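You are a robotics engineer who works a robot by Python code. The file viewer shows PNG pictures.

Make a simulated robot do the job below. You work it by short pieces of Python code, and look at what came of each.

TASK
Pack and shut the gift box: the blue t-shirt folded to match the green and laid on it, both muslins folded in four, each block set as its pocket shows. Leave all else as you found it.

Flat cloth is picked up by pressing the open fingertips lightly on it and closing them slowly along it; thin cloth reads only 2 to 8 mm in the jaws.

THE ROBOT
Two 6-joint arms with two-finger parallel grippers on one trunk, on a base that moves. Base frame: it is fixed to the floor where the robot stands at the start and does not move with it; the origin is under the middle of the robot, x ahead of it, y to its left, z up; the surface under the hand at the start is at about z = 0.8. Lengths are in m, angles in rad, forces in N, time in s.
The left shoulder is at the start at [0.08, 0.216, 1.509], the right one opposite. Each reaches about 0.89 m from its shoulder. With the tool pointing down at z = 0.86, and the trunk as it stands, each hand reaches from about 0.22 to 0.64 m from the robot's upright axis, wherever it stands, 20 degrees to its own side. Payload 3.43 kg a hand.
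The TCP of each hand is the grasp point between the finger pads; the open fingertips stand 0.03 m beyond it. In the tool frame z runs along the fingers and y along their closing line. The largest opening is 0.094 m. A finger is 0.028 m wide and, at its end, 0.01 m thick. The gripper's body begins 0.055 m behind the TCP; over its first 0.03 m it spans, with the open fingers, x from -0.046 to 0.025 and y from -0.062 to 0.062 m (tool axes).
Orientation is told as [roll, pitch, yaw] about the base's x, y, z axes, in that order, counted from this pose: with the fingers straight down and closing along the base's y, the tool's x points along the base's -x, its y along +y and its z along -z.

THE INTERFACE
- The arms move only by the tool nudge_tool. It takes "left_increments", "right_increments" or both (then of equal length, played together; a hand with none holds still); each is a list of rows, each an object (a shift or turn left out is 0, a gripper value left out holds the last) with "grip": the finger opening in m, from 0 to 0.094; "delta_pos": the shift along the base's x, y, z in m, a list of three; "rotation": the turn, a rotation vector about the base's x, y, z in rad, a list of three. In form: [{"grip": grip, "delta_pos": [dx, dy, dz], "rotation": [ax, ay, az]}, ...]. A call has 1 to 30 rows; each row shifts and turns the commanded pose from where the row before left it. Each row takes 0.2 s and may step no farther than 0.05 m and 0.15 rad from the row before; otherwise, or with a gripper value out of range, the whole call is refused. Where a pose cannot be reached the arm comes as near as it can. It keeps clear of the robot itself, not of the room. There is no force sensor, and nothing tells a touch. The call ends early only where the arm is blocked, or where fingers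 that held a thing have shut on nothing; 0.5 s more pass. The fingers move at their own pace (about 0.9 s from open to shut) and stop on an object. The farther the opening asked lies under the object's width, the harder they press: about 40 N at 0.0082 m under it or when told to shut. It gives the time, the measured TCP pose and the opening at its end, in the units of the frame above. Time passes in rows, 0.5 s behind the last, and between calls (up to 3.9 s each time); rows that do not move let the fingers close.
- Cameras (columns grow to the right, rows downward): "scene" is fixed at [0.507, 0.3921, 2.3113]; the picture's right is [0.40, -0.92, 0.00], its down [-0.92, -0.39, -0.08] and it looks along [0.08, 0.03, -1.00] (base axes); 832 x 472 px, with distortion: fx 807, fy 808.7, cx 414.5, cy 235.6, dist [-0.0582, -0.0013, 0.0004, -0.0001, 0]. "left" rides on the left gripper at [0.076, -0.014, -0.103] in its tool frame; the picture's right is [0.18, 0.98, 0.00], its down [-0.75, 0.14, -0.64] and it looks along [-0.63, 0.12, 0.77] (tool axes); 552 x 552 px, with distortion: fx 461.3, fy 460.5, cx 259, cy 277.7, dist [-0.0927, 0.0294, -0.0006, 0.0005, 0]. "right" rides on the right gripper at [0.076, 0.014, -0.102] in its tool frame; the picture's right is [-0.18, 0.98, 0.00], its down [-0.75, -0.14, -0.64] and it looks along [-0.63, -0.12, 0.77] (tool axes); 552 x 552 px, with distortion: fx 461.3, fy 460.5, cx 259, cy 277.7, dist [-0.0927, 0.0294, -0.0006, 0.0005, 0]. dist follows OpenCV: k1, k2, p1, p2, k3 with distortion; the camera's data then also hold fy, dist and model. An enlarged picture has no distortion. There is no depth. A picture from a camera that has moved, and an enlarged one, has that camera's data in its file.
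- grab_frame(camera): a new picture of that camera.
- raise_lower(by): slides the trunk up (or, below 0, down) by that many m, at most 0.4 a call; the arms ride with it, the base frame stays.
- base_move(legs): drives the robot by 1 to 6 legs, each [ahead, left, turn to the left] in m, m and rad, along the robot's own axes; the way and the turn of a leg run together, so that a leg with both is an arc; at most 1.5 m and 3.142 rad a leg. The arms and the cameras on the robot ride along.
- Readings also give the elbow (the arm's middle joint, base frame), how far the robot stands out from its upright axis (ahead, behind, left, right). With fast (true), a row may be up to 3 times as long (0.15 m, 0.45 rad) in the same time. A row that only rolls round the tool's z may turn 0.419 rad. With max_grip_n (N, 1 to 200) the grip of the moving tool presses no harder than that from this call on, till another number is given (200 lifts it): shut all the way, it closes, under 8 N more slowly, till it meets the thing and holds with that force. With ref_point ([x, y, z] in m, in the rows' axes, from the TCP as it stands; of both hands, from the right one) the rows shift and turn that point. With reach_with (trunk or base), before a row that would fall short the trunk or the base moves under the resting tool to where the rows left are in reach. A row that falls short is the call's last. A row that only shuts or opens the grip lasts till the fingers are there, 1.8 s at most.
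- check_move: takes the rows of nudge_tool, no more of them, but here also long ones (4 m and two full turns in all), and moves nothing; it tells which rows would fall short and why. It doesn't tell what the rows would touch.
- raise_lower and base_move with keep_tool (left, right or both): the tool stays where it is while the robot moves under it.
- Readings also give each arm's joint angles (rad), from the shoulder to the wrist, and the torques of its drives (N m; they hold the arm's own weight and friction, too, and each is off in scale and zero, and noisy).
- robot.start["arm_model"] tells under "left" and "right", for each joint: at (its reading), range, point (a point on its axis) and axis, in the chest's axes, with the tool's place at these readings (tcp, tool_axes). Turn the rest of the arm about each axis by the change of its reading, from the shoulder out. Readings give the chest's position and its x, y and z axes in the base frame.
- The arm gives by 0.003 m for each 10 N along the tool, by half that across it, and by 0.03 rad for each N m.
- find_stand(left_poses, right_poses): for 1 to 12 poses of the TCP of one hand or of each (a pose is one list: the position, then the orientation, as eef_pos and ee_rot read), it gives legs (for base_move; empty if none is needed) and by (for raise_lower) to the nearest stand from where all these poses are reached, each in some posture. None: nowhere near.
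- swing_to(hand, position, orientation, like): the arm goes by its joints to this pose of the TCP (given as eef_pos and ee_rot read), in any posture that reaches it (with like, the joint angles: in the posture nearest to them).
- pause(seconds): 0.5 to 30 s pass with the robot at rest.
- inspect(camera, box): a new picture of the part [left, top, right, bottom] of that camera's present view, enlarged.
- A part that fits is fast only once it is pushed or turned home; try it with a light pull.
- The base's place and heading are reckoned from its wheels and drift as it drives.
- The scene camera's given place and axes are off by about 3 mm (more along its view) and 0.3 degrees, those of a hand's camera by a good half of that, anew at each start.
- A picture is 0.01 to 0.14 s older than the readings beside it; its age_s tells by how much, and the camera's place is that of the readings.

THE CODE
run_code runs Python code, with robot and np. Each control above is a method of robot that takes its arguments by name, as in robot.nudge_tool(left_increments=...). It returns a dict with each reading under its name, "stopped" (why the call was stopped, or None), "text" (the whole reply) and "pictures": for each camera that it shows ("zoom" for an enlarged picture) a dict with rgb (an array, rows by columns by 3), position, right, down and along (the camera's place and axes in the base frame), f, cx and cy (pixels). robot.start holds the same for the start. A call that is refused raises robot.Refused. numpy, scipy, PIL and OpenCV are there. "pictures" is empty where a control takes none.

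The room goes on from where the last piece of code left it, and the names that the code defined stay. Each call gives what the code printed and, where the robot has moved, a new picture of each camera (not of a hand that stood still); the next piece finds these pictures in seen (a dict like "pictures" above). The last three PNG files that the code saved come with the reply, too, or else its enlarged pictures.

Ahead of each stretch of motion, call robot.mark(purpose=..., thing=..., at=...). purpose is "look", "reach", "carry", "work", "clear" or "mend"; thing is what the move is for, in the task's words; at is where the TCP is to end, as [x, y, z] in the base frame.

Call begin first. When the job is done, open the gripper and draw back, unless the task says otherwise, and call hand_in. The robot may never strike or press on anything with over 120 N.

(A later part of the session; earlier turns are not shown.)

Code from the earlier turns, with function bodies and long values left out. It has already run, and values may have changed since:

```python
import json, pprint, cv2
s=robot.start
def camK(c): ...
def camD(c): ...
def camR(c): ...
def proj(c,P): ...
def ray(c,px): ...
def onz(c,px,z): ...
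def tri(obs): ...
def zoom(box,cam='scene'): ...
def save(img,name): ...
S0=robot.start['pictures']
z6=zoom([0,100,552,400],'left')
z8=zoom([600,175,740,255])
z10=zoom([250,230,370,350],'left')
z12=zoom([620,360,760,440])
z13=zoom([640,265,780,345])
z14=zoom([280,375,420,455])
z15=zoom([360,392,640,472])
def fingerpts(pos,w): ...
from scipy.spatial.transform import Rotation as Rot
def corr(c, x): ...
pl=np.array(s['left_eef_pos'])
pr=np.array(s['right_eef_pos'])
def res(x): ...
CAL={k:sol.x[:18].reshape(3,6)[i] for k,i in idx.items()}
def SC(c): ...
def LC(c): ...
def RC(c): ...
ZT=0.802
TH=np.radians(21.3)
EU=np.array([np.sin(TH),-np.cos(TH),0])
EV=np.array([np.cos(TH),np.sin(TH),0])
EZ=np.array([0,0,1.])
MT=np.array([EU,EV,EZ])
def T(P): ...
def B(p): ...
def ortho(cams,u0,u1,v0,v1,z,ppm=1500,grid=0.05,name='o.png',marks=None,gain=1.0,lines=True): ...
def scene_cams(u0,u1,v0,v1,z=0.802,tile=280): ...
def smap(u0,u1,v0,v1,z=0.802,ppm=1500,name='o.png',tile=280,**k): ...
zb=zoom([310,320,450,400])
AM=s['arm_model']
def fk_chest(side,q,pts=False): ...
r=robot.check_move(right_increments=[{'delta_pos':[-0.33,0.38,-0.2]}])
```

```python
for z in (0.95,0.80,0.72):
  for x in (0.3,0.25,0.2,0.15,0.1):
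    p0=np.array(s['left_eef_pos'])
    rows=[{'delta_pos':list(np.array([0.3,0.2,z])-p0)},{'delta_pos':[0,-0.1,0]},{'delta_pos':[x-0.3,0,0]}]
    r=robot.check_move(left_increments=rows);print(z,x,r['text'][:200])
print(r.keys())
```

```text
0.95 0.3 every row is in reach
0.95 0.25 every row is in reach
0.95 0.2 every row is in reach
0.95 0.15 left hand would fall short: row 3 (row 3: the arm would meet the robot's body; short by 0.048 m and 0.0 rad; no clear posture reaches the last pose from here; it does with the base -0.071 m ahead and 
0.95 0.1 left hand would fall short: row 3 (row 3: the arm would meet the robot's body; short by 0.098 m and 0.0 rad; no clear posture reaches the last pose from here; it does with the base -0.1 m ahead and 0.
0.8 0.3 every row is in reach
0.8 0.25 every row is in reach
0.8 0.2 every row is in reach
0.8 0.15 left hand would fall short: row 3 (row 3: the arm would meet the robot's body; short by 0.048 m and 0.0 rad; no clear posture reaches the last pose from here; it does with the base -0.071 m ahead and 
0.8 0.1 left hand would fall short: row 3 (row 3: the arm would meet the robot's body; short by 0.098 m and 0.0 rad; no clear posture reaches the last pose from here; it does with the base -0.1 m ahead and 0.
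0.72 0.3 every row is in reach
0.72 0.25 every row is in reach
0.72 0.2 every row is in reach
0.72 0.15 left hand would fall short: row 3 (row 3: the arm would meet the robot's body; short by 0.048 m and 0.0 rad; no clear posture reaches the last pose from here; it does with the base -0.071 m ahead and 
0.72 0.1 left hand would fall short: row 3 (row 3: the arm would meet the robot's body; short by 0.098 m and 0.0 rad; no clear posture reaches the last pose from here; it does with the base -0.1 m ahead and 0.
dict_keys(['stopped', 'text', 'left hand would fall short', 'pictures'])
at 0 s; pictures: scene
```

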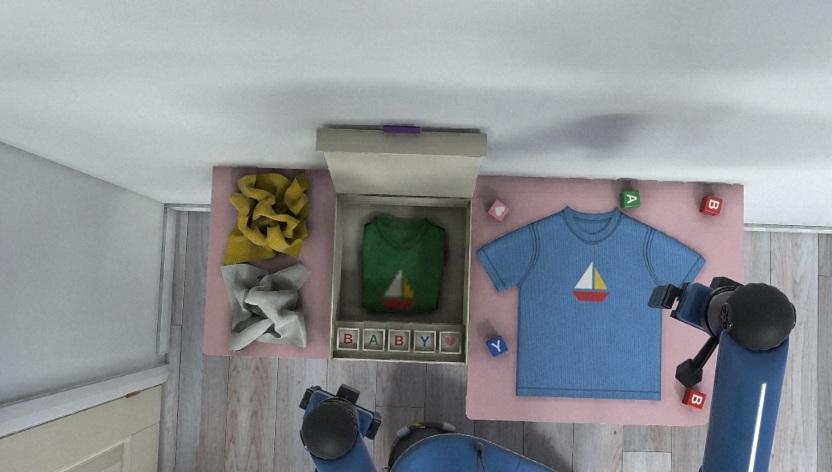

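```python
for z in (1.10,1.13,1.16): print(z,onz(SC(z14),[(362,66),(470,118),(375,52)],z)-pl)
for z in (1.30,1.33,1.36): print(z,onz(SC(z13),[(432,72),(492,68)],z)-pr)
print(onz(SC(z12),[(325,100),(400,168),(485,120),(335,35),(487,55)],1.325)-pr)
from scipy.interpolate import PchipInterpolator
R0B=np.diag([-1.,1,-1]); R0T=MT@R0B if False else np.array([[0,-1,0],[-1,0,0],[0,0,-1.]]).T
def Rz(a): return Rot.from_rotvec([0,0,a]).as_matrix()
def ori(yaw=0,pitch=0,roll=0):
    y,p,r=np.radians([yaw,pitch,roll])
    return Rot.from_rotvec([p,0,0]).as_matrix()@Rot.from_rotvec([0,-r,0]).as_matrix()@Rz(y)@R0T
# drift: world(table frame) = Rz(DR[3]) @ (MT@believed) + DR[:3]
DR=np.zeros(4)
def W(P): return T(P)@Rz(DR[3]).T+DR[:3]
def WR(R): return Rz(DR[3])@MT@R
def Wi(p): return B((np.array(p,float)-DR[:3])@Rz(DR[3]))
def WRi(R): return MT.T@Rz(DR[3]).T@R
st=dict(s)
def upd(r):
    global st
    if 'left_eef_pos' in r: st=dict(r)
    return r
def meas(side):
    R=WR(Rot.from_euler('xyz',st[side+'_ee_rot']).as_matrix()@R0B)
    return W(st[side+'_eef_pos'])+0.03*R[:,2],R
def chest():
    return W(st['chest position']),WR(np.array(st['chest axes']).T)
def chest_at(u,v,h=0,dz=0):
    return np.array([u,v,1.5084+dz]),Rz(np.radians(90+h))
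RNG=np.array(AM['left']['range'])
L1=np.hypot(0.037,0.3624);L2=np.hypot(0.037,0.3176);A1=np.arctan2(0.037,0.3624);A2=np.arctan2(0.037,0.3176)
def ik(side,tip,R,ch,prev=None):
    cp,cR=ch; sg=1 if side=='left' else -1
    w=cR.T@(np.array(tip)-0.235*R[:,2]-cp)-np.array([0.0797,sg*0.2157,0]); Rc=cR.T@R
    yaw=np.arctan2(w[1],w[0]);rr=np.hypot(w[0],w[1]);d=np.linalg.norm(w)
    c=(d*d-L1*L1-L2*L2)/(2*L1*L2); short=max(0,d-(L1+L2))
    e=np.arccos(np.clip(c,-1,1))
    q2=np.arctan2(rr,-w[2])-np.arctan2(L2*np.sin(e),L1+L2*np.cos(e))-A1
    q4=e+A1+A2
    Rf=Rz(yaw)@Rot.from_rotvec([0,-(q2+q4),0]).as_matrix()
    M=Rf.T@Rc@R0B.T   # = Rz(a) Ry(-q6) Rz(b)
    a,m,b=Rot.from_matrix(M).as_euler('ZYZ')
    wrap=lambda x:(x+np.pi)%(2*np.pi)-np.pi
    sols=[np.array([sg*yaw,q2,0,q4,sg*a,-m,sg*b]),np.array([sg*yaw,q2,0,q4,sg*wrap(a+np.pi),m,sg*wrap(b+np.pi)])]
    if prev is None: q=sols[0]
    else: q=min(sols,key=lambda x:np.abs(x-prev).sum())
    mg=np.minimum(q-RNG[:,0],RNG[:,1]-q);mg[2]=9
    return q,(-short if short>0 else min(mg.min(),e)),int(np.argmin(mg))
for sd in ('left','right'):
    p,R=meas(sd);print(p,ik(sd,p,R,chest()),st[sd+'_joint angles'])
q=np.array([0.3,0.5,0,1.2,0.6,-1.1,0.8])
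for sd in ('left','right'):
    t,R=fk_chest(sd,q);cp,cR=chest();Rw=cR@R;print(ik(sd,cp+cR@t+0.03*Rw[:,2],Rw,chest()))
```

```text
1.1 [[ 0.0464  0.0145  0.1004]
 [ 0.0454 -0.0158  0.1004]
 [ 0.0509  0.0129  0.1004]]
1.13 [[ 0.0506  0.0132  0.1304]
 [ 0.0495 -0.0164  0.1304]
 [ 0.055   0.0116  0.1304]]
1.16 [[ 0.0547  0.0118  0.1604]
 [ 0.0537 -0.017   0.1604]
 [ 0.059   0.0103  0.1604]]
1.3 [[0.0393 0.025  0.0907]
 [0.0452 0.0135 0.0907]]
1.33 [[0.0342 0.0348 0.1207]
 [0.04   0.0236 0.1207]]
1.36 [[0.0292 0.0446 0.1507]
 [0.0347 0.0338 0.1507]]
[[-0.0957  0.0309  0.1157]
 [-0.1025  0.0113  0.1157]
 [-0.0863 -0.0013  0.1157]
 [-0.0824  0.034   0.1157]
 [-0.0736  0.0033  0.1157]]
[-0.2983  0.431   0.9696] (array([ 0.7981, -0.125 ,  0.    ,  2.0021,  0.0001, -1.8769, -0.798 ]), np.float64(0.13025105196685582), 5) [0.798, -0.126, 0.0, 2.002, 0.0, -1.878, -0.799]
[0.1947 0.6075 1.1793] (array([-0.4294,  0.9084,  0.    ,  1.0956,  0.    , -2.0038,  0.4294]), np.float64(0.0033434713492526136), 5) [-0.429, 0.908, 0.0, 1.098, 0.0, -2.005, 0.429]
(array([ 0.2997,  0.4997,  0.    ,  1.2013,  0.5997, -1.1004,  0.8007]), np.float64(0.9067411798565301), 5)
(array([ 0.3002,  0.5001,  0.    ,  1.2007,  0.5999, -1.1008,  0.8004]), np.float64(0.9063019079972863), 5)
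at 0 s; pictures: none, as the robot has not moved
```

```python
def boxpts(x0,x1,y0,y1,z0,z1,st_=0.012):
    g=[np.linspace(a,b,max(2,int(np.ceil((b-a)/st_))+1)) for a,b in((x0,x1),(y0,y1),(z0,z1))]
    return np.array(np.meshgrid(*g)).reshape(3,-1).T
def hand_parts(side,w):
    sg=-1 if side=='left' else 1; h=w/2
    f=[]
    for k in (1,-1):
        for b in (boxpts(-.014,.014,h,h+.010,0.015,0.03),boxpts(-.014,.014,h,h+.017,-0.055,0.015)):
            b=b*[1,k,1]; f.append(b)
    body=np.vstack([boxpts(-.02,.025,-max(.05,h+.017),max(.05,h+.017),-.085,-.055),boxpts(-.048,-.02,-.017,.017,-.105,-.06),boxpts(-.025,.025,-.05,.05,-.12,-.085)])
    cam=np.vstack([boxpts(.07,.104,sg*.016-.02,sg*.016+.02,-.132,-.092),boxpts(.03,.07,-.006,.006,-.14,-.12)])
    return np.vstack(f),np.vstack([body,cam])
def arm_spheres(side,tip,R,ch,q):
    t,Rt,P=fk_chest(side,q,True);cp,cR=ch
    P=[cp+cR@p for p in P]; sh,el,fo,wr=P[1],P[2],P[3],P[4]
    S=[]
    for a,b,r in ((sh,el,.062),(el,fo,.055),(fo,wr,.047),(wr,wr+0.08*R[:,2],.042)):
        for k in np.linspace(0,1,7): S.append(np.r_[a+(b-a)*k,r])
    return np.array(S)
ZR=0.929
OBS={'wall':([-2,.849,0],[2,2,3]),'tableR':([-.09,.395,.77],[.424,.85,ZT]),'tableL':([-.582,.495,.77],[-.09,.85,ZT]),
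 'boxL':([-.333,.504,ZT],[-.328,.79,ZR]),'boxR':([-.102,.504,ZT],[-.097,.79,ZR]),'boxB':([-.333,.785,ZT],[-.097,.79,ZR]),
 'shelf':([-.333,.504,ZT],[-.097,.571,.902]),
 'lid1':([-.336,.79,ZR],[-.094,.85,1.02]),'lid2':([-.336,.803,1.02],[-.094,.85,1.12]),'lid3':([-.336,.815,1.12],[-.094,.85,1.23]),'flap':([-.336,.78,1.205],[-.094,.85,1.235]),
 'side':([-2,-2,0],[-.86,2,3])}
BLK={'heart':(-.042,.78),'A':(.203,.811),'B1':(.36,.805),'B2':(.33,.447),'Y':(-.037,.532)}
def sd_box(P,lo,hi):
    lo=np.array(lo);hi=np.array(hi);d=np.maximum(lo-P,P-hi)
    return np.linalg.norm(np.maximum(d,0),axis=1)+np.minimum(d.max(1),0)
from scipy.spatial import cKDTree
def clear(poses,ch,prev=None):
    out={};pts={};qs={}
    for side,(tip,R,w) in poses.items():
        q,m,j=ik(side,tip,R,ch,None if prev is None else prev.get(side));qs[side]=q
        out[side[0]+':ik']=m
        f,b=hand_parts(side,w);tcp=tip-0.03*R[:,2]
        f=f@R.T+tcp;b=b@R.T+tcp;S=arm_spheres(side,tip,R,ch,q)
        P=np.vstack([np.c_[f,np.zeros(len(f))],np.c_[b,np.zeros(len(b))],S]);pts[side]=P
        for k,(lo,hi) in OBS.items():
            Q=P[len(f):] if k.startswith('table') else P
            out[side[0]+':'+k]=float((sd_box(Q[:,:3],lo,hi)-Q[:,3]).min())
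        out[side[0]+':tipz']=float(f[:,2].min()-ZT)
        for k,c in BLK.items():
            d=np.hypot(P[:,0]-c[0],P[:,1]-c[1])-0.019;dz=P[:,2]-(ZT+.03)
            out[side[0]+':'+k]=float((np.hypot(np.maximum(d,0),np.maximum(dz,0))+np.minimum(np.maximum(d,dz),0)-P[:,3]).min())
        Pc=(np.vstack([P[:len(f)+len(b)],S[14:]])[:,:3]-ch[0])@ch[1];rad=np.r_[np.zeros(len(f)+len(b)),S[14:,3]]
        out[side[0]+':body']=float((sd_box(Pc,[-.2,-.14,-1.2],[.10,.14,.2])-rad).min())
    if len(pts)==2:
        a,b=pts['left'],pts['right']
        out['arms']=float((np.linalg.norm(a[:,None,:3]-b[None,:,:3],axis=2)-a[:,None,3]-b[None,:,3]).min())
    return out,qs
def sample(start,ways):
    # start=(tip,R,w); ways=[(t,tip|None,R|None,w|None)]
    ts=[0];P=[np.array(start[0],float)];Rs=[start[1]];G=[start[2]]
    for wp in ways:
        t,p,R,g=(list(wp)+[None]*4)[:4]
        ts.append(t);P.append(P[-1] if p is None else np.array(p,float));Rs.append(Rs[-1] if R is None else R);G.append(G[-1] if g is None else g)
    ts=np.array(ts,float);n=int(round(ts[-1]/0.2));tt=np.arange(1,n+1)*ts[-1]/n
    Q=[Rot.from_matrix(R).as_quat() for R in Rs]
    for i in range(1,len(Q)):
        if Q[i]@Q[i-1]<0:Q[i]=-Q[i]
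    Y=np.c_[np.array(P),np.array(Q)]
    from scipy.interpolate import CubicHermiteSpline
    if len(ts)>2: D=PchipInterpolator(ts,Y).derivative()(ts)
    else: D=np.zeros_like(Y)
    D[0]=(Y[1]-Y[0])/(ts[1]-ts[0])*0.5;D[-1]=(Y[-1]-Y[-2])/(ts[-1]-ts[-2])*0.4
    y=CubicHermiteSpline(ts,Y,D)(tt);g=np.interp(tt,ts,G)
    return [(y[i,:3],Rot.from_quat(y[i,3:]).as_matrix(),float(g[i])) for i in range(n)]
def report(paths,ch,thr=0.02,prev=None):
    n=max(len(p) for p in paths.values());worst={};dq={}
    for i in range(n):
        o,qs=clear({k:p[min(i,len(p)-1)] for k,p in paths.items()},ch,prev)
        for k in qs:
            if prev is not None and k in prev: dq[k]=max(dq.get(k,0),float(np.abs(qs[k]-prev[k]).max()))
        prev=qs
        for k,v in o.items():
            if k not in worst or v<worst[k][0]: worst[k]=(v,i)
    return {k:(round(float(v),3),i) for k,(v,i) in worst.items() if v<(0.15 if k.endswith('ik') else thr+(0.03 if k=='arms' else 0))},{k:round(v,2) for k,v in dq.items()}
def flip(uc0=0.136,uc1=0.185,hw=0.088,vp=0.754,pe=35):
    out={}
    for side,sg in(('left',-1),('right',1)):
        y=sg*80
        out[side]=sample(([uc0+sg*hw,vp,ZT+.002],ori(y),0.004),[(0.6,[uc0+sg*hw,vp,ZT+.06],ori(y,5)),(2.4,[uc1+sg*hw,0.775,ZT+.335],ori(y,45)),(2.8,[uc1+sg*hw,0.77,ZT+.32],ori(y,45)),(4.4,[uc1+sg*hw,0.60,ZT+.13],ori(y,38)),(5.8,[uc1+sg*hw,0.465,ZT+.02],ori(y,pe))])
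    return out
for v in (0.10,0.14,0.18):
    for dz in (-0.1,-0.15,-0.2):
        print(v,dz,report(flip(),chest_at(0.16,v,0,dz)))
```

```text
0.1 -0.1 ({'l:tipz': (0.012, 28), 'l:body': (-0.008, 28), 'r:ik': (-0.004, 0), 'r:tipz': (0.012, 28), 'r:A': (0.019, 0), 'r:body': (0.006, 28)}, {'left': 0.26, 'right': 0.38})
0.1 -0.15 ({'l:tipz': (0.012, 28), 'l:body': (-0.008, 28), 'r:tipz': (0.012, 28), 'r:A': (0.019, 0), 'r:body': (0.006, 28)}, {'left': 0.15, 'right': 0.17})
0.1 -0.2 ({'l:ik': (0.122, 6), 'l:tipz': (0.012, 28), 'l:body': (-0.008, 28), 'r:ik': (0.122, 7), 'r:tipz': (0.012, 28), 'r:A': (0.019, 0), 'r:body': (0.006, 27)}, {'left': 0.13, 'right': 0.14})
0.14 -0.1 ({'l:tipz': (0.012, 28), 'l:body': (-0.018, 28), 'r:tipz': (0.012, 28), 'r:A': (0.019, 0), 'r:body': (-0.003, 28)}, {'left': 0.15, 'right': 0.17})
0.14 -0.15 ({'l:tipz': (0.012, 28), 'l:body': (-0.018, 28), 'r:tipz': (0.012, 28), 'r:A': (0.019, 0), 'r:body': (-0.003, 28)}, {'left': 0.13, 'right': 0.14})
0.14 -0.2 ({'l:ik': (0.045, 6), 'l:tipz': (0.012, 28), 'l:body': (-0.017, 28), 'r:ik': (0.044, 7), 'r:tipz': (0.012, 28), 'r:A': (0.019, 0), 'r:body': (-0.003, 28)}, {'left': 0.11, 'right': 0.13})
0.18 -0.1 ({'l:tipz': (0.012, 28), 'l:body': (-0.027, 28), 'r:tipz': (0.012, 28), 'r:A': (0.019, 0), 'r:body': (-0.017, 28)}, {'left': 0.14, 'right': 0.15})
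0.18 -0.15 ({'l:ik': (0.112, 7), 'l:tipz': (0.012, 28), 'l:body': (-0.027, 28), 'r:ik': (0.11, 7), 'r:tipz': (0.012, 28), 'r:A': (0.019, 0), 'r:body': (-0.017, 28)}, {'left': 0.12, 'right': 0.13})
0.18 -0.2 ({'l:ik': (-0.026, 7), 'l:tipz': (0.012, 28), 'l:body': (-0.028, 27), 'r:ik': (-0.029, 7), 'r:tipz': (0.012, 28), 'r:A': (0.019, 0), 'r:body': (-0.017, 28)}, {'left': 0.11, 'right': 0.12})
at 0 s; pictures: none, as the robot has not moved
```

```python
def rows_from(start,path):
    rows=[];tip,R=start[0],start[1]
    p0=Wi(tip-0.03*R[:,2]);R0=WRi(R)
    for tip,R,g in path:
        p=Wi(tip-0.03*R[:,2]);Rb=WRi(R)
        rows.append({'delta_pos':[float(x) for x in p-p0],'rotation':[float(x) for x in Rot.from_matrix(Rb@R0.T).as_rotvec()],'grip':float(np.clip(g,0,0.094))})
        p0,R0=p,Rb
    return rows
def hypo(paths,ch,step=1):
    cp,cR=chest();M=cR@ch[1].T;kw={}
    for side,p in paths.items():
        pp=[(cp+M@(t-ch[0]),M@R,g) for t,R,g in (p[::step]+[p[-1]])]
        kw[side+'_increments']=rows_from(meas(side),pp)
    return robot.check_move(**kw)['text']
for v in (0.10,0.14,0.18):
    print(v,hypo(flip(),chest_at(0.16,v,0,-.14),3))
def sidefold(sg,uc=0.185,vh=0.775,hw=0.075,yn=0,yf=0,re=25):
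    near='right' if sg>0 else 'left';far='left' if sg>0 else 'right'
    out={}
    for side,d,v,y in((near,0.176,vh-0.235,yn),(far,0.115,vh-0.016,yf)):
        r=d-hw;ways=[]
        for t,a in((0.8,45),(1.6,90),(2.4,135),(3.2,175)):
            ways.append((t,[uc+sg*(hw+r*np.cos(np.radians(a))),v,ZT+.005+0.8*r*np.sin(np.radians(a))],ori(y,0,sg*re*a/175)))
        out[side]=sample(([uc+sg*d,v,ZT+.002],ori(y),0.004),ways)
    return out
for h in (0,-20,-40):
  for u,v in((0.16,0.13),(0.08,0.18),(0.0,0.22)):
    print(h,u,v,report(sidefold(1),chest_at(u,v,h,-.16))[0])
```

```text
0.1 every row is in reach
0.14 every row is in reach
0.18 left hand would fall short: row 11 (row 11: the arm would meet the robot's body; short by 0.014 m and 0.0 rad; no clear posture reaches the last pose from here; it does with the base -0.071 m ahead and 0.071 to the left; it does with the tool turned by [-0.035, 0.262, -0.017] rad about the base axes; with reach_with the robot looks for a place from which the rows are in reach)
0 0.16 0.13 {'r:ik': (-0.173, 8), 'r:tipz': (0.007, 15), 'l:ik': (-0.034, 0), 'l:tipz': (0.003, 15), 'l:A': (0.019, 15), 'arms': (-0.08, 13)}
0 0.08 0.18 {'r:ik': (-0.174, 9), 'r:tipz': (0.007, 15), 'l:ik': (-0.041, 0), 'l:tipz': (0.003, 15), 'l:A': (0.019, 15), 'arms': (-0.054, 15)}
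0 0.0 0.22 {'r:ik': (-0.108, 10), 'r:tipz': (0.007, 15), 'r:body': (0.009, 15), 'l:ik': (-0.066, 0), 'l:tipz': (0.003, 15), 'l:A': (0.019, 15), 'arms': (-0.02, 15)}
-20 0.16 0.13 {'r:ik': (-0.087, 7), 'r:tipz': (0.007, 15), 'l:tipz': (0.003, 15), 'l:A': (0.019, 15), 'arms': (-0.085, 15)}
-20 0.08 0.18 {'r:ik': (-0.129, 8), 'r:tipz': (0.007, 15), 'l:tipz': (0.003, 15), 'l:A': (0.019, 15), 'arms': (-0.05, 15)}
-20 0.0 0.22 {'r:ik': (-0.11, 8), 'r:tipz': (0.007, 15), 'l:tipz': (0.003, 15), 'l:A': (0.019, 15), 'arms': (-0.014, 15)}
-40 0.16 0.13 {'r:ik': (0.034, 7), 'r:tipz': (0.007, 15), 'l:tipz': (0.003, 15), 'l:A': (0.019, 15), 'arms': (-0.088, 14)}
-40 0.08 0.18 {'r:ik': (-0.041, 7), 'r:tipz': (0.007, 15), 'l:tipz': (0.003, 15), 'l:A': (0.019, 15), 'arms': (-0.054, 15)}
-40 0.0 0.22 {'r:ik': (-0.052, 8), 'r:tipz': (0.007, 15), 'l:boxR': (0.015, 15), 'l:tipz': (0.003, 15), 'l:A': (0.019, 15), 'arms': (-0.014, 15)}
at 0 s; pictures: scene
```

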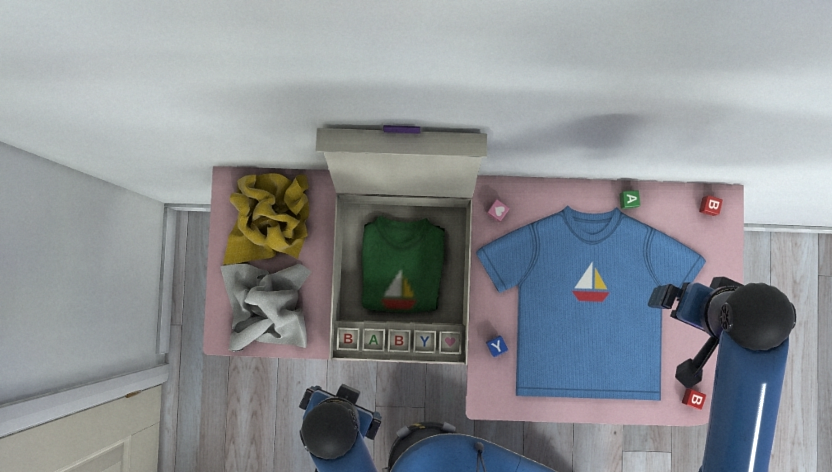

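```python
CMD={}
def cur(side):
    if side in CMD: return CMD[side]
    t,R=meas(side);return (t,R,GR[side])
GR={'left':0.094,'right':0.094}
def plan(**ways): return {k:sample(cur(k),w) for k,w in ways.items()}
def check(paths,thr=0.02):
    full={k:paths.get(k,[cur(k)]) for k in('left','right')}
    print(report(full,chest(),thr,{k:np.array(st[k+'_joint angles']) for k in full}))
    n=max(len(p) for p in paths.values());kw={}
    for k,p in paths.items():
        p=p+[p[-1]]*(n-len(p));rr=rows_from(cur(k),p)
        print(k,'max step',round(max(np.linalg.norm(r['delta_pos']) for r in rr),3),round(max(np.linalg.norm(r['rotation']) for r in rr),3),end='; ')
        kw[k+'_increments']=rr if n<=30 else rows_from(cur(k),p[::2]+[p[-1]])
    t=robot.check_move(**kw)['text'];print(t);return t.startswith('every')
def show():
    for k in('left','right'):
        t,R=meas(k);e=''
        if k in CMD: e=' err mm %s rot %.3f'%(np.round((t-CMD[k][0])*1000,1),Rot.from_matrix(R@CMD[k][1].T).magnitude())
        print(k,'tip',np.round(t,4),'w',st[k+'_width'],e,'tq',st[k+'_joint torques'])
    print('t',st['time_s'],'stopped',st.get('stopped'))
def go(paths,quiet=False,**kw):
    n=max(len(p) for p in paths.values())
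    paths={k:p+[p[-1]]*(n-len(p)) for k,p in paths.items()}
    for i in range(0,n,30):
        a={k+'_increments':rows_from(cur(k),p[i:i+30]) for k,p in paths.items()}
        r=upd(robot.nudge_tool(**a,**kw))
        for k,p in paths.items(): CMD[k]=p[i:i+30][-1];GR[k]=CMD[k][2]
        if r['stopped']:
            print('STOPPED',r['text']);show();CMD.clear();return r
    if not quiet: show()
    return r
def tcpB(tip,R=None):
    R=ori() if R is None else R
    return [float(x) for x in Wi(np.array(tip)-0.03*R[:,2])]
def mark(purpose,thing,tip,R=None): robot.mark(purpose=purpose,thing=thing,at=tcpB(tip,R))
def stand():
    x,y,h=st['robot x, y, heading'];p=W([x,y,0]);return p[0],p[1],np.degrees(h-TH+DR[3]),st['chest position'][2]-1.5084
def drive(u,v,h,**kw):
    x,y,h0=st['robot x, y, heading'];p=Wi([u,v,DR[2]]);th=np.radians(h)+TH-DR[3]-h0
    d=Rz(-h0)@np.array([p[0]-x,p[1]-y,0])
    V=np.eye(2) if abs(th)<1e-6 else np.array([[np.sin(th),-(1-np.cos(th))],[1-np.cos(th),np.sin(th)]])/th
    a=np.linalg.solve(V,d[:2])
    r=upd(robot.base_move(legs=[[float(a[0]),float(a[1]),float(th)]],**kw));CMD.clear()
    print('stand',np.round(stand(),4),r['stopped']);return r
def trunk(dz,**kw):
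    r=upd(robot.raise_lower(by=float(dz-stand()[3]),**kw));CMD.clear();print('stand',np.round(stand(),4),r['stopped']);return r
def rel(tip,R,ch):
    cp,cR=chest();M=cR@ch[1].T
    return cp+M@(np.array(tip)-ch[0]),M@R
ch1=chest_at(0.16,0.13,0,-0.14)
pL=rel([0.048,0.69,ZT+0.10],ori(-80),ch1);pR=rel([0.224,0.69,ZT+0.10],ori(80),ch1)
print(pL[0],pR[0])
P=plan(left=[(1.2,[-0.13,0.47,1.02],ori(-55)),(2.8,pL[0],pL[1],0.036)],right=[(2.4,pR[0],pR[1],0.036),(2.8,)])
ok=check(P)
```

```text
[0.0991 0.5626 1.0419] [0.2631 0.4987 1.0419]
({'l:ik': (-0.045, 7), 'r:ik': (-0.007, 2)}, {'left': 0.11, 'right': 0.18})
left max step 0.037 0.121; right max step 0.022 0.168; left hand would fall short: row 6, 7, 8, 9, 10, 11 (row 6: joint 5 at its end (1 is at the shoulder); short by 0.032 m and 0.105 rad; another posture of the arm reaches the last pose; with reach_with the robot looks for a place from which the rows are in reach)
at 0 s; pictures: scene
```

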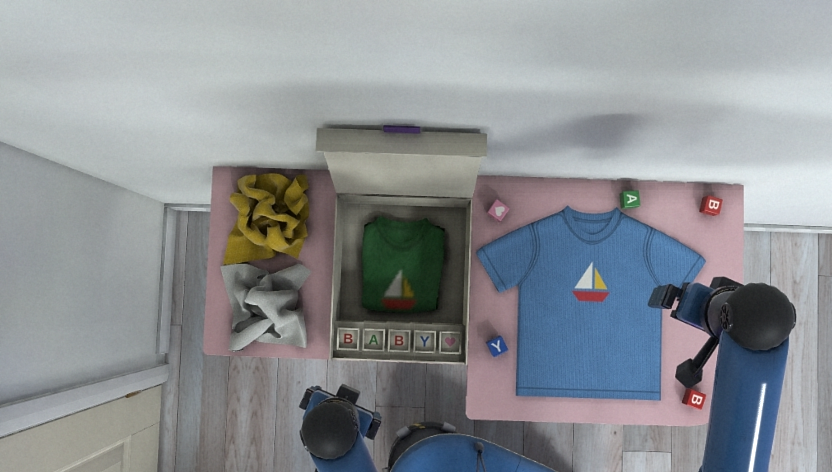

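```python
P=plan(left=[(1.4,[-0.12,0.50,0.985],ori(-60)),(3.0,pL[0],pL[1],0.036)],right=[(1.0,[0.22,0.575,1.12],ori(6)),(3.0,pR[0],pR[1],0.036)])
ok=check(P)
if ok:
    mark('reach','blue t-shirt',[0.048,0.69,ZT+0.10])
    go(P)
    drive(0.16,0.13,0)
    trunk(-0.14)
    show()
```

```text
({'l:ik': (0.044, 11), 'r:ik': (0.006, 0)}, {'left': 0.1, 'right': 0.12})
left max step 0.035 0.112; right max step 0.017 0.111; every row is in reach
left tip [0.0994 0.5627 1.0426] w 0.0364  err mm [0.3 0.  0.7] rot 0.005 tq [0.24, 15.8, -0.04, 6.7, 0.05, -0.06, -0.03]
right tip [0.2629 0.4983 1.042 ] w 0.036  err mm [-0.2 -0.4  0.1] rot 0.004 tq [-1.28, 20.34, -0.08, 11.44, 0.18, -0.24, 0.02]
t 3.5 stopped None
stand [ 0.1635  0.1285 -0.3297  0.0015] None
stand [ 0.1635  0.1283 -0.3297 -0.1396] None
left tip [0.0496 0.6912 0.9019] w 0.0364  tq [0.32, 14.79, 0.0, 6.36, 0.01, 0.08, -0.01]
right tip [0.2261 0.6899 0.9023] w 0.036  tq [-0.33, 19.36, -0.3, 10.08, 0.15, -0.06, 0.06]
t 8.6 stopped None
at 9 s; pictures: scene, right, left
```

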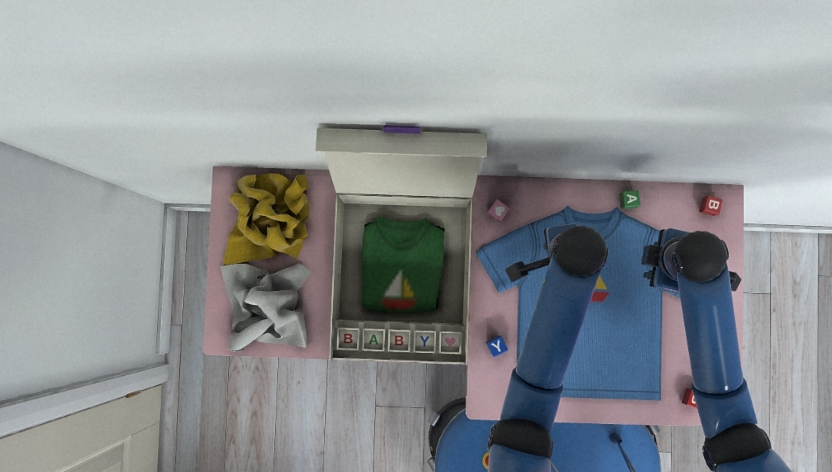

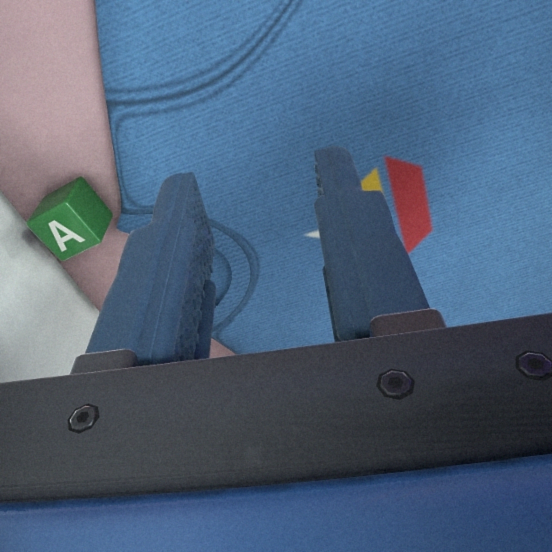

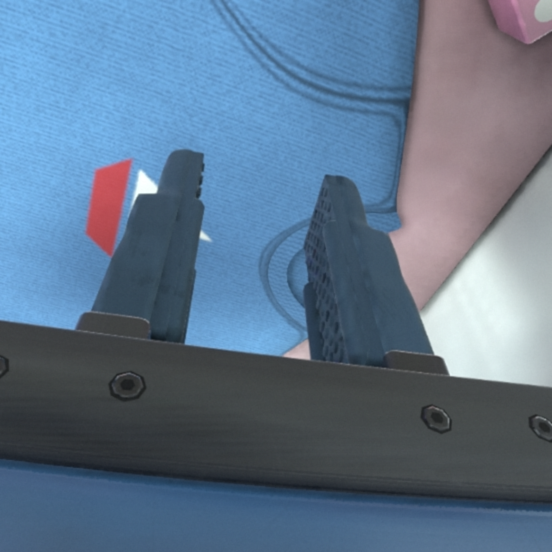

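```python
def HC(c,side):
    d=corr(c,CAL[side]);Rm=MT.T@Rz(DR[3])@MT
    d['position']=B(W(d['position']))
    for k in('right','down','along'): d[k]=Rm@d[k]
    return d
zl1=zoom([70,140,230,300],'left');zr1=zoom([290,130,450,290],'right');zr2=zoom([10,130,170,290],'right')
```

```text
at 9 s; pictures: 063_zoom.png, 064_zoom.png, 065_zoom.png
```

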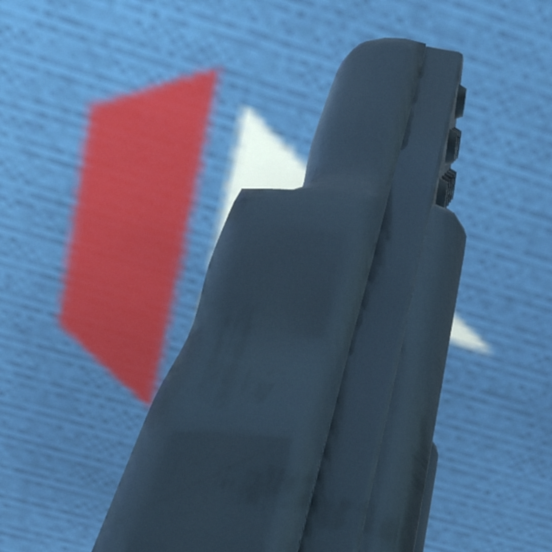

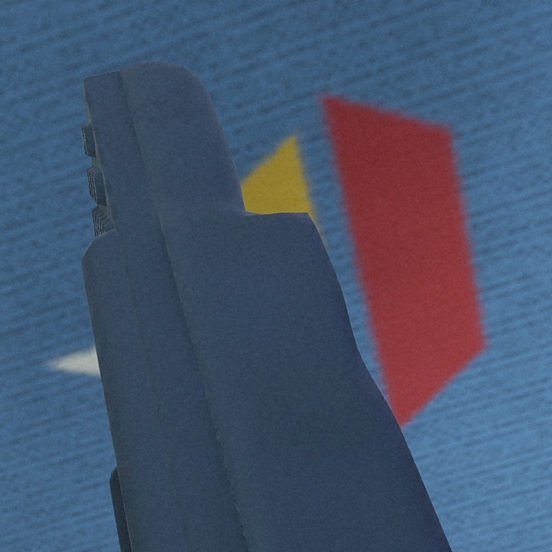

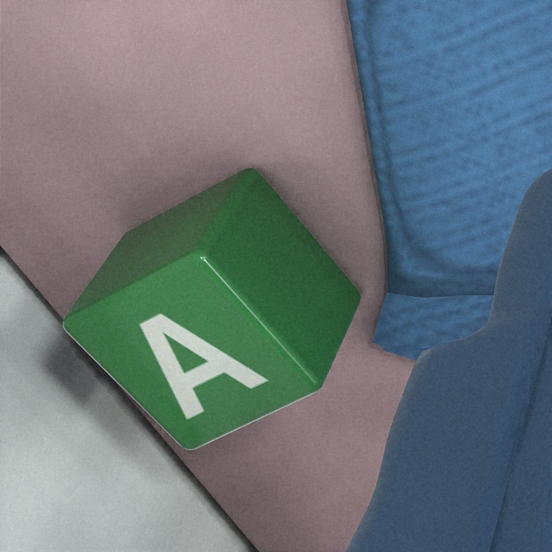

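View /workdir/runs/start0/004_zoom.png

```text
The path /workdir/runs/start0/004_zoom.png does not exist. Please provide a valid path.
```

```python
cl,cr=HC(zl1,'left'),HC(zr1,'right')
for a,b,ref in [((220,69),(402,430),(.1004,.637)),((91,106),(485,347),(.111,.6194)),((60,321),(452,129),(.1604,.6194)),((150,406),(321,95),(.171,.637)),((494,353),(45,365),(.138,.6935))]:
    p,e=tri([(cl,a),(cr,b)]);print(T(p),e,T(p)[:2]-ref)
c=HC(zr2,'right')
print('A top',T(onz(c,[(203,256),(323,388),(190,452),(61,323)],.832)))
print('A bottom',T(onz(c,[(252,166),(362,295)],.802)))
print('A top scene',T(onz(SC(z8),[(236,185),(143,191),(137,98),(230,94)],.832)))
print('wall edge',T(onz(c,[(0,247),(255,551)],.802)))
c=HC(seen['left'],'left');print('wall edge L',T(onz(c,[(551,147),(430,305)],.802)))
```

```text
[0.1012 0.6361 0.8054] [0.0019 0.0019] [ 0.0008 -0.0009]
[0.1148 0.6186 0.8055] [0.0011 0.0011] [ 0.0038 -0.0008]
[0.1595 0.6185 0.805 ] [0.0013 0.0013] [-0.0009 -0.0009]
[0.1729 0.6369 0.8052] [0.001 0.001] [ 0.0019 -0.0001]
[0.1386 0.6934 0.8054] [0.0012 0.0012] [ 0.0006 -0.0001]
A top [[0.2195 0.7966 0.832 ]
 [0.1916 0.7932 0.832 ]
 [0.1881 0.8219 0.832 ]
 [0.2172 0.8251 0.832 ]]
A bottom [[0.2198 0.7979 0.802 ]
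 [0.1911 0.7944 0.802 ]]
A top scene [[0.2187 0.7969 0.832 ]
 [0.1895 0.794  0.832 ]
 [0.1871 0.8235 0.832 ]
 [0.2164 0.8258 0.832 ]]
wall edge [[0.2222 0.8486 0.802 ]
 [0.1455 0.8486 0.802 ]]
wall edge L [[0.0151 0.8494 0.802 ]
 [0.14   0.8525 0.802 ]]
at 9 s; pictures: none, as the robot has not moved
```

```python
GR={'left':0.036,'right':0.036}
P=plan(left=[(1.0,[0.048,0.747,0.83],ori(-80)),(1.6,[0.048,0.747,0.809]),(2.2,[0.048,0.747,0.803])],
       right=[(1.0,[0.226,0.745,0.83],ori(80)),(1.6,[0.226,0.745,0.809]),(2.2,[0.226,0.745,0.803])])
if check(P):
    mark('reach','blue t-shirt',[0.048,0.747,0.803]);go(P)
```

```text
({'l:ik': (0.066, 0), 'l:tipz': (0.001, 10), 'r:ik': (0.084, 0), 'r:tipz': (0.001, 10), 'r:A': (0.014, 6)}, {'left': 0.11, 'right': 0.11})
left max step 0.023 0.002; right max step 0.023 0.001; every row is in reach
left tip [0.0481 0.7465 0.8025] w 0.0364  err mm [ 0.1 -0.5 -0.5] rot 0.005 tq [-0.49, 15.74, -0.01, 6.27, 0.0, -0.26, 0.04]
right tip [0.2258 0.7443 0.8024] w 0.036  err mm [-0.2 -0.7 -0.6] rot 0.003 tq [-0.55, 19.45, 0.21, 9.45, 0.24, -0.2, 0.06]
t 11.6 stopped None
at 12 s; pictures: scene, right, left
```

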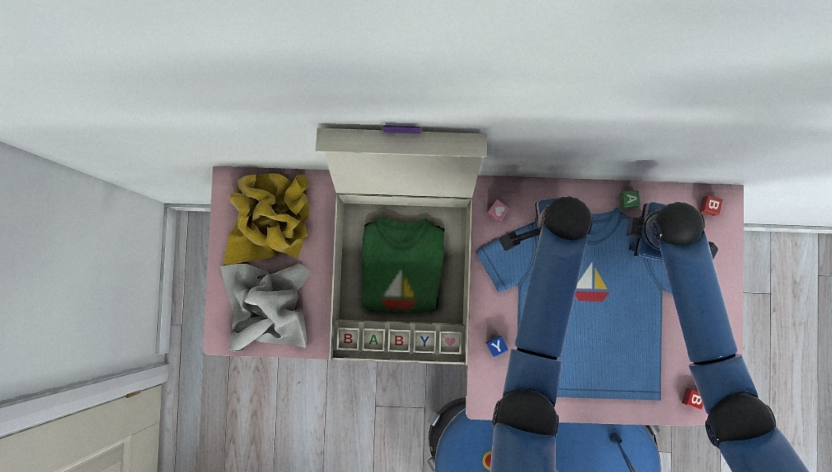

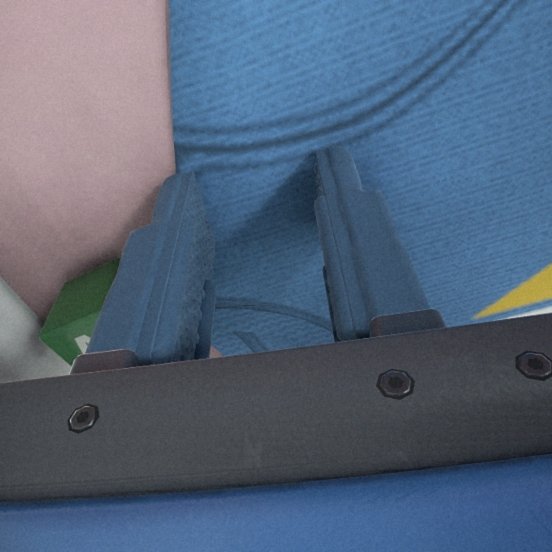

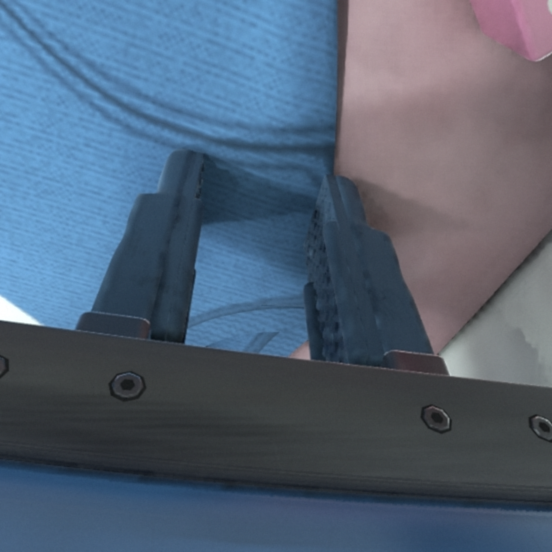

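```python
za=zoom([160,100,400,340],'left');zb_=zoom([140,100,380,340],'right');zc_=zoom([0,220,160,380],'right')
```

```text
at 12 s; pictures: 069_zoom.png, 070_zoom.png, 071_zoom.png
```

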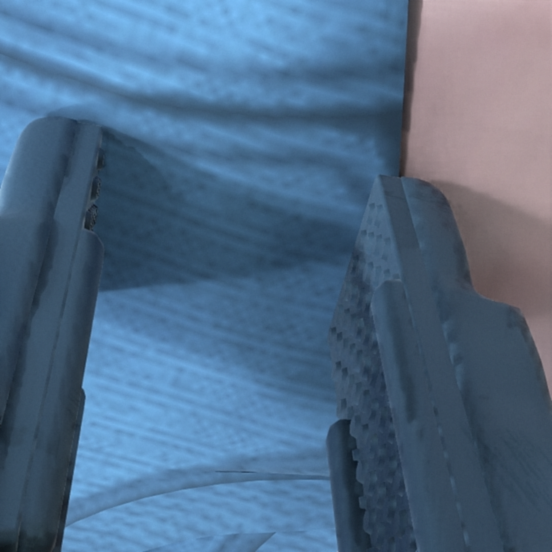

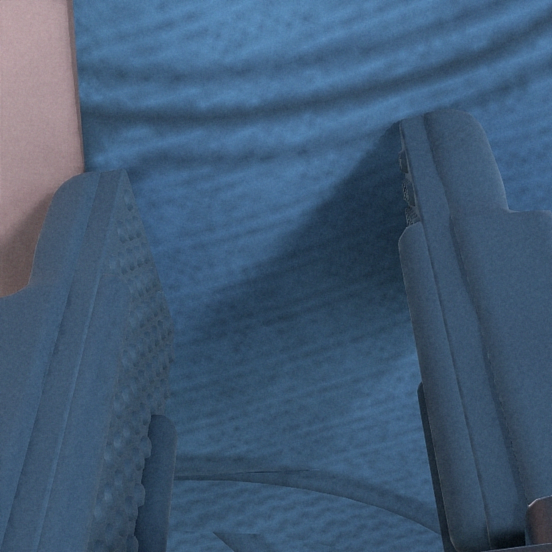

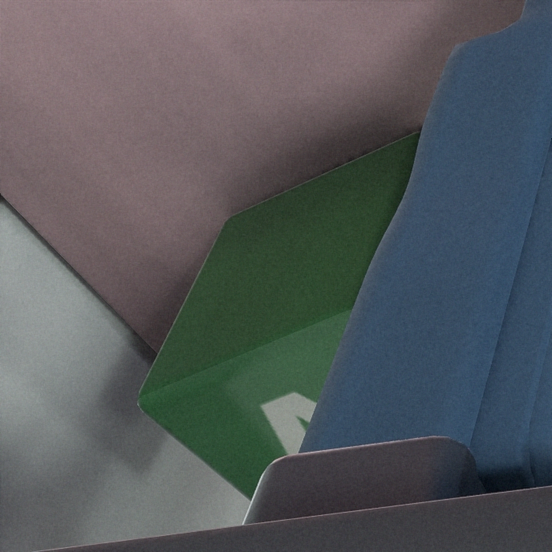

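```python
for a,b in[((128,232),(230,216)),((62,323),(137,404))]:
    p,e=tri([(HC(zr2,'right'),a),(HC(zc_,'right'),b)]);print(T(p),e)
P=plan(left=[(0.2,[0.048,0.747,0.802]),(2.0,None,None,0.0),(2.4,)],right=[(0.2,[0.226,0.745,0.802]),(2.0,None,None,0.0),(2.4,)])
mark('reach','blue t-shirt',[0.048,0.747,0.802]);r=go(P,max_grip_n=25)
za=zoom([160,100,400,340],'left');zb_=zoom([140,100,380,340],'right')
```

```text
[0.2175 0.8245 0.8042] [0.0003 0.0003]
[0.2178 0.8241 0.8335] [0.0002 0.0002]
left tip [0.0478 0.7452 0.8025] w 0.004  err mm [-0.2 -1.8  0.5] rot 0.006 tq [1.06, 15.91, -0.03, 6.1, -0.33, 0.08, 0.0]
right tip [0.2257 0.7439 0.8024] w 0.004  err mm [-0.3 -1.1  0.4] rot 0.005 tq [0.71, 19.41, -0.2, 8.32, -0.26, -0.1, 0.19]
t 16.0 stopped None
at 16 s; pictures: scene, right, left, 073_zoom.png, 074_zoom.png
```

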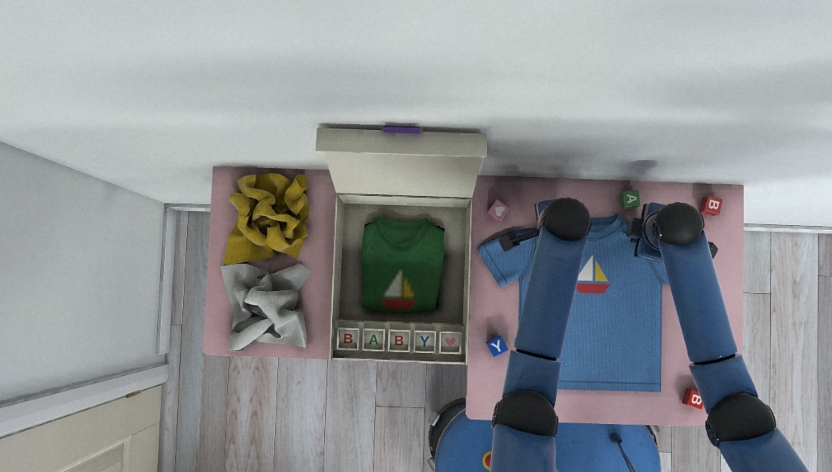

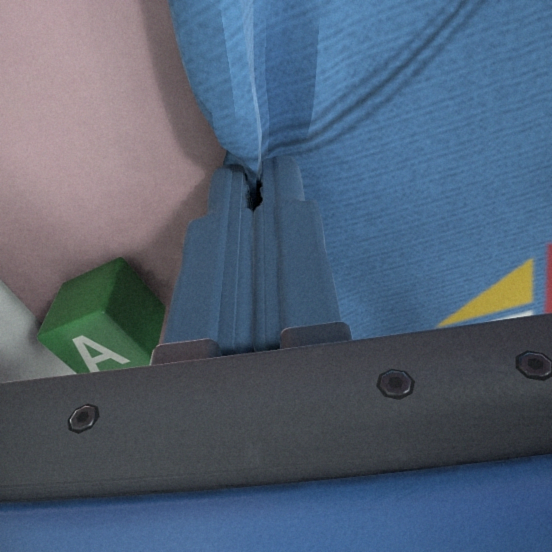

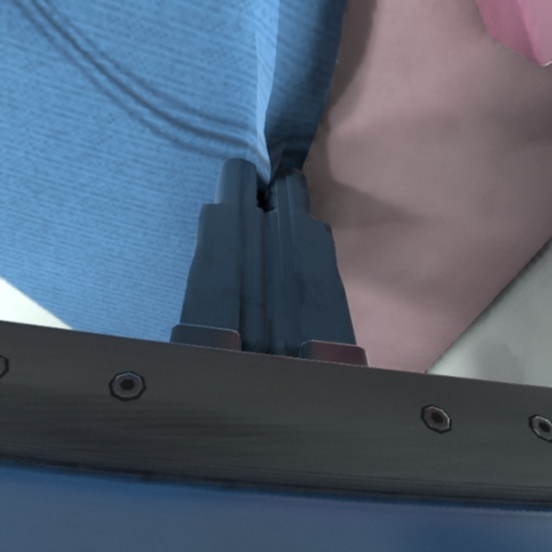

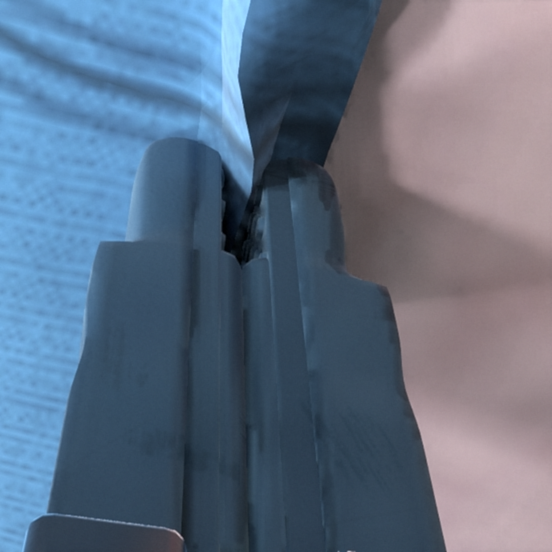

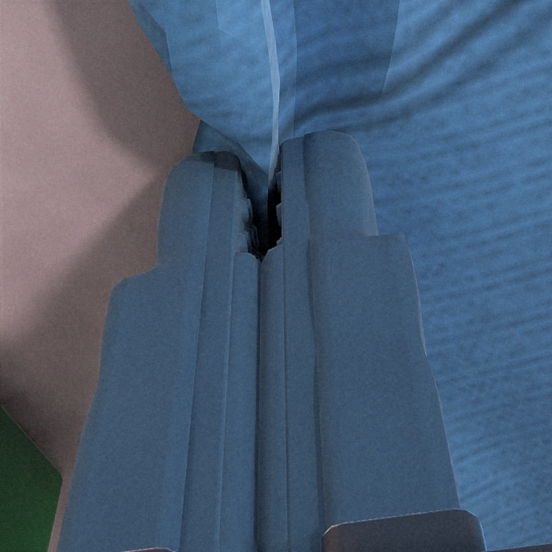

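```python
def two(ws,hw,yaw):
    return {side:[(w[0],[w[1]+sg*hw,w[2],w[3]],ori(sg*yaw,w[4])) +tuple(w[5:]) for w in ws] for side,sg in(('left',-1),('right',1))}
P=plan(**two([(0.8,0.137,0.745,0.85,3),(2.0,0.165,0.755,1.0,25),(3.4,0.185,0.768,1.112,42)],0.089,80))
if check(P):
    mark('work','blue t-shirt',[0.096,0.768,1.112],ori(-80,42));go(P)
```

```text
({'l:tipz': (0.008, 0), 'r:tipz': (0.008, 0)}, {'left': 0.11, 'right': 0.12})
left max step 0.029 0.079; right max step 0.029 0.079; every row is in reach
left tip [0.0958 0.7671 1.1105] w 0.004  err mm [-0.2 -0.9 -1.5] rot 0.006 tq [0.69, 15.07, -0.03, 5.62, -0.4, 1.02, -0.02]
right tip [0.2744 0.7673 1.1103] w 0.004  err mm [ 0.4 -0.7 -1.7] rot 0.005 tq [-0.26, 17.7, -0.42, 9.86, -0.26, 0.65, -0.05]
t 20.5 stopped None
at 20 s; pictures: scene, right, left
```

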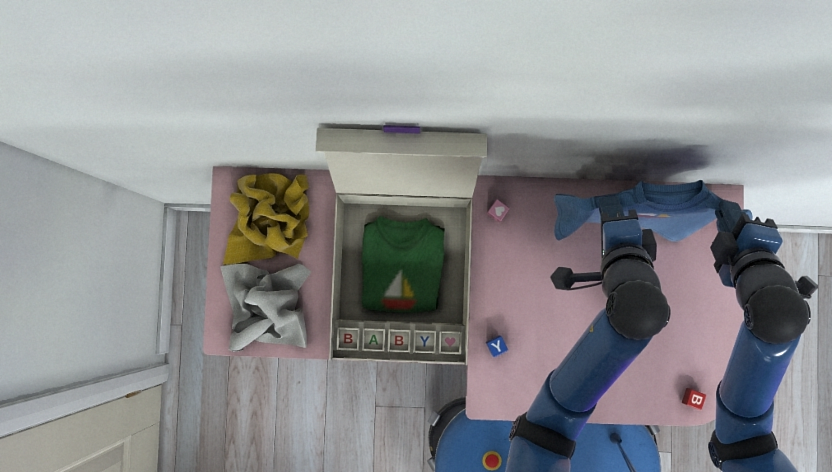

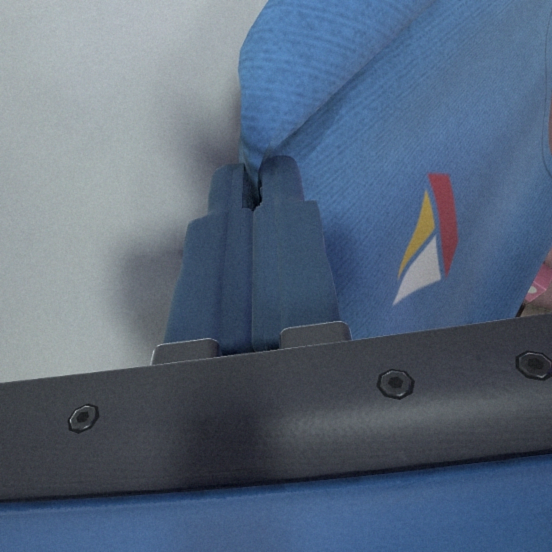

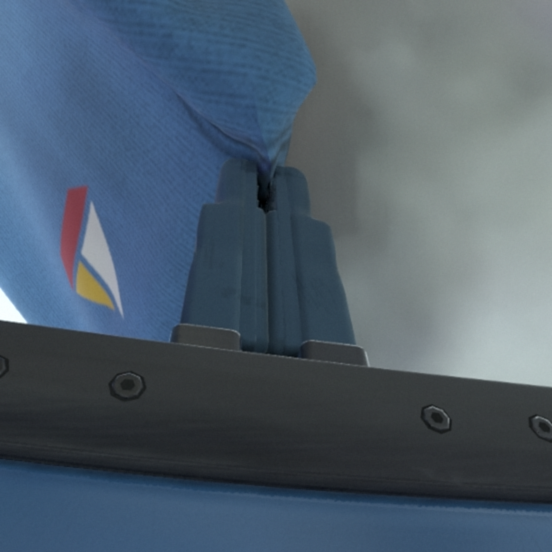

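```python
za=zoom([545,165,785,290])
_=smap(-0.05,0.45,0.6,0.92,name='a.png',ppm=1800)
```

```text
at 21 s; pictures: a.png
```

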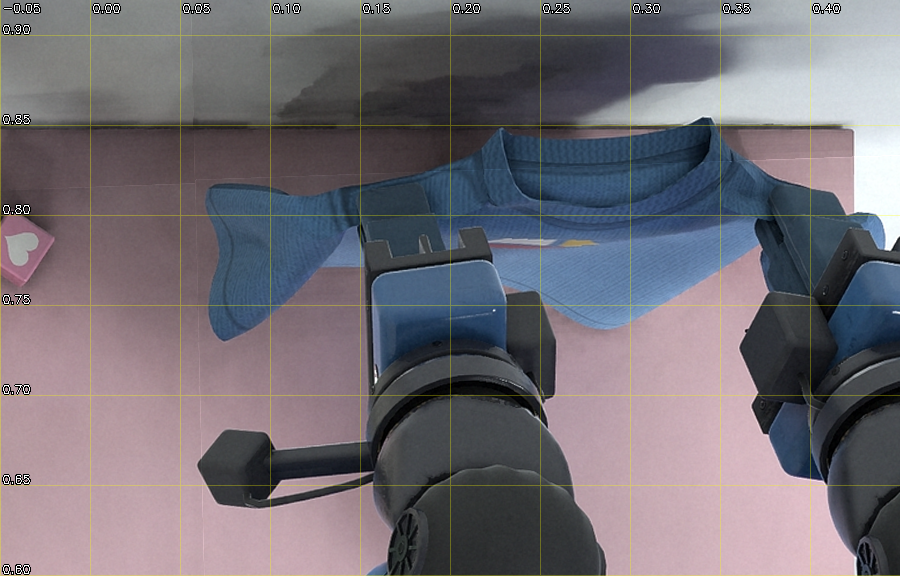

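```python
P=plan(**two([(0.6,0.185,0.757,1.088,42),(1.6,0.185,0.695,1.022,42),(3.0,0.185,0.60,0.925,42),(4.2,0.185,0.52,0.855,42),(5.0,0.185,0.483,0.83,42)],0.089,80))
if check(P):
    mark('work','blue t-shirt',[0.096,0.483,0.83],ori(-80,42));go(P)
```

```text
({'l:tipz': (0.02, 24), 'l:body': (-0.022, 24), 'r:tipz': (0.02, 24), 'r:body': (-0.008, 24)}, {'left': 0.06, 'right': 0.06})
left max step 0.021 0.0; right max step 0.021 0.0; every row is in reach
left tip [0.0963 0.4821 0.8289] w 0.004  err mm [ 0.3 -0.9 -1.1] rot 0.005 tq [0.19, 0.33, -0.06, 6.93, -0.8, 0.31, 0.0]
right tip [0.2742 0.4821 0.8288] w 0.004  err mm [ 0.2 -0.9 -1.2] rot 0.004 tq [0.06, -1.8, -0.17, 11.69, -0.74, 0.14, -0.03]
t 26.9 stopped None
at 27 s; pictures: scene, right, left
```

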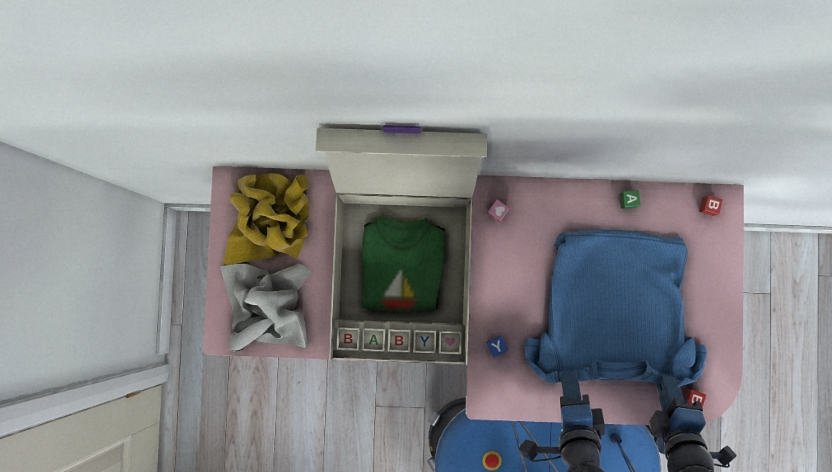

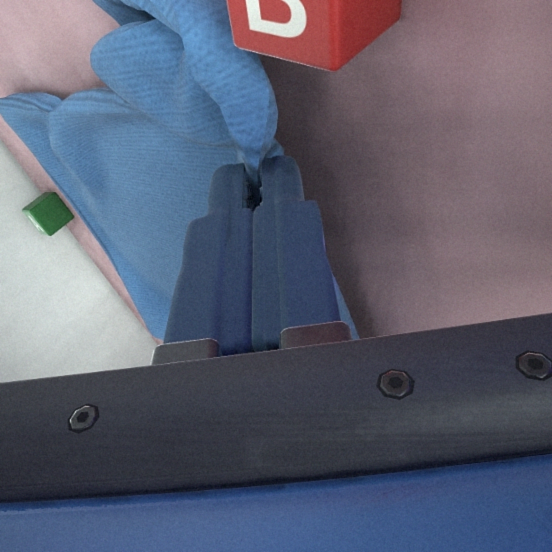

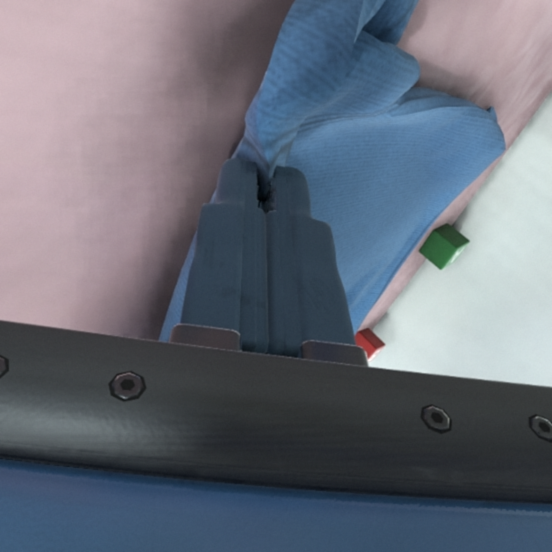

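```python
_=smap(-0.05,0.43,0.38,0.86,name='a.png',ppm=2200,tile=200,gain=1.3)
```

```text
at 27 s; pictures: a.png
```

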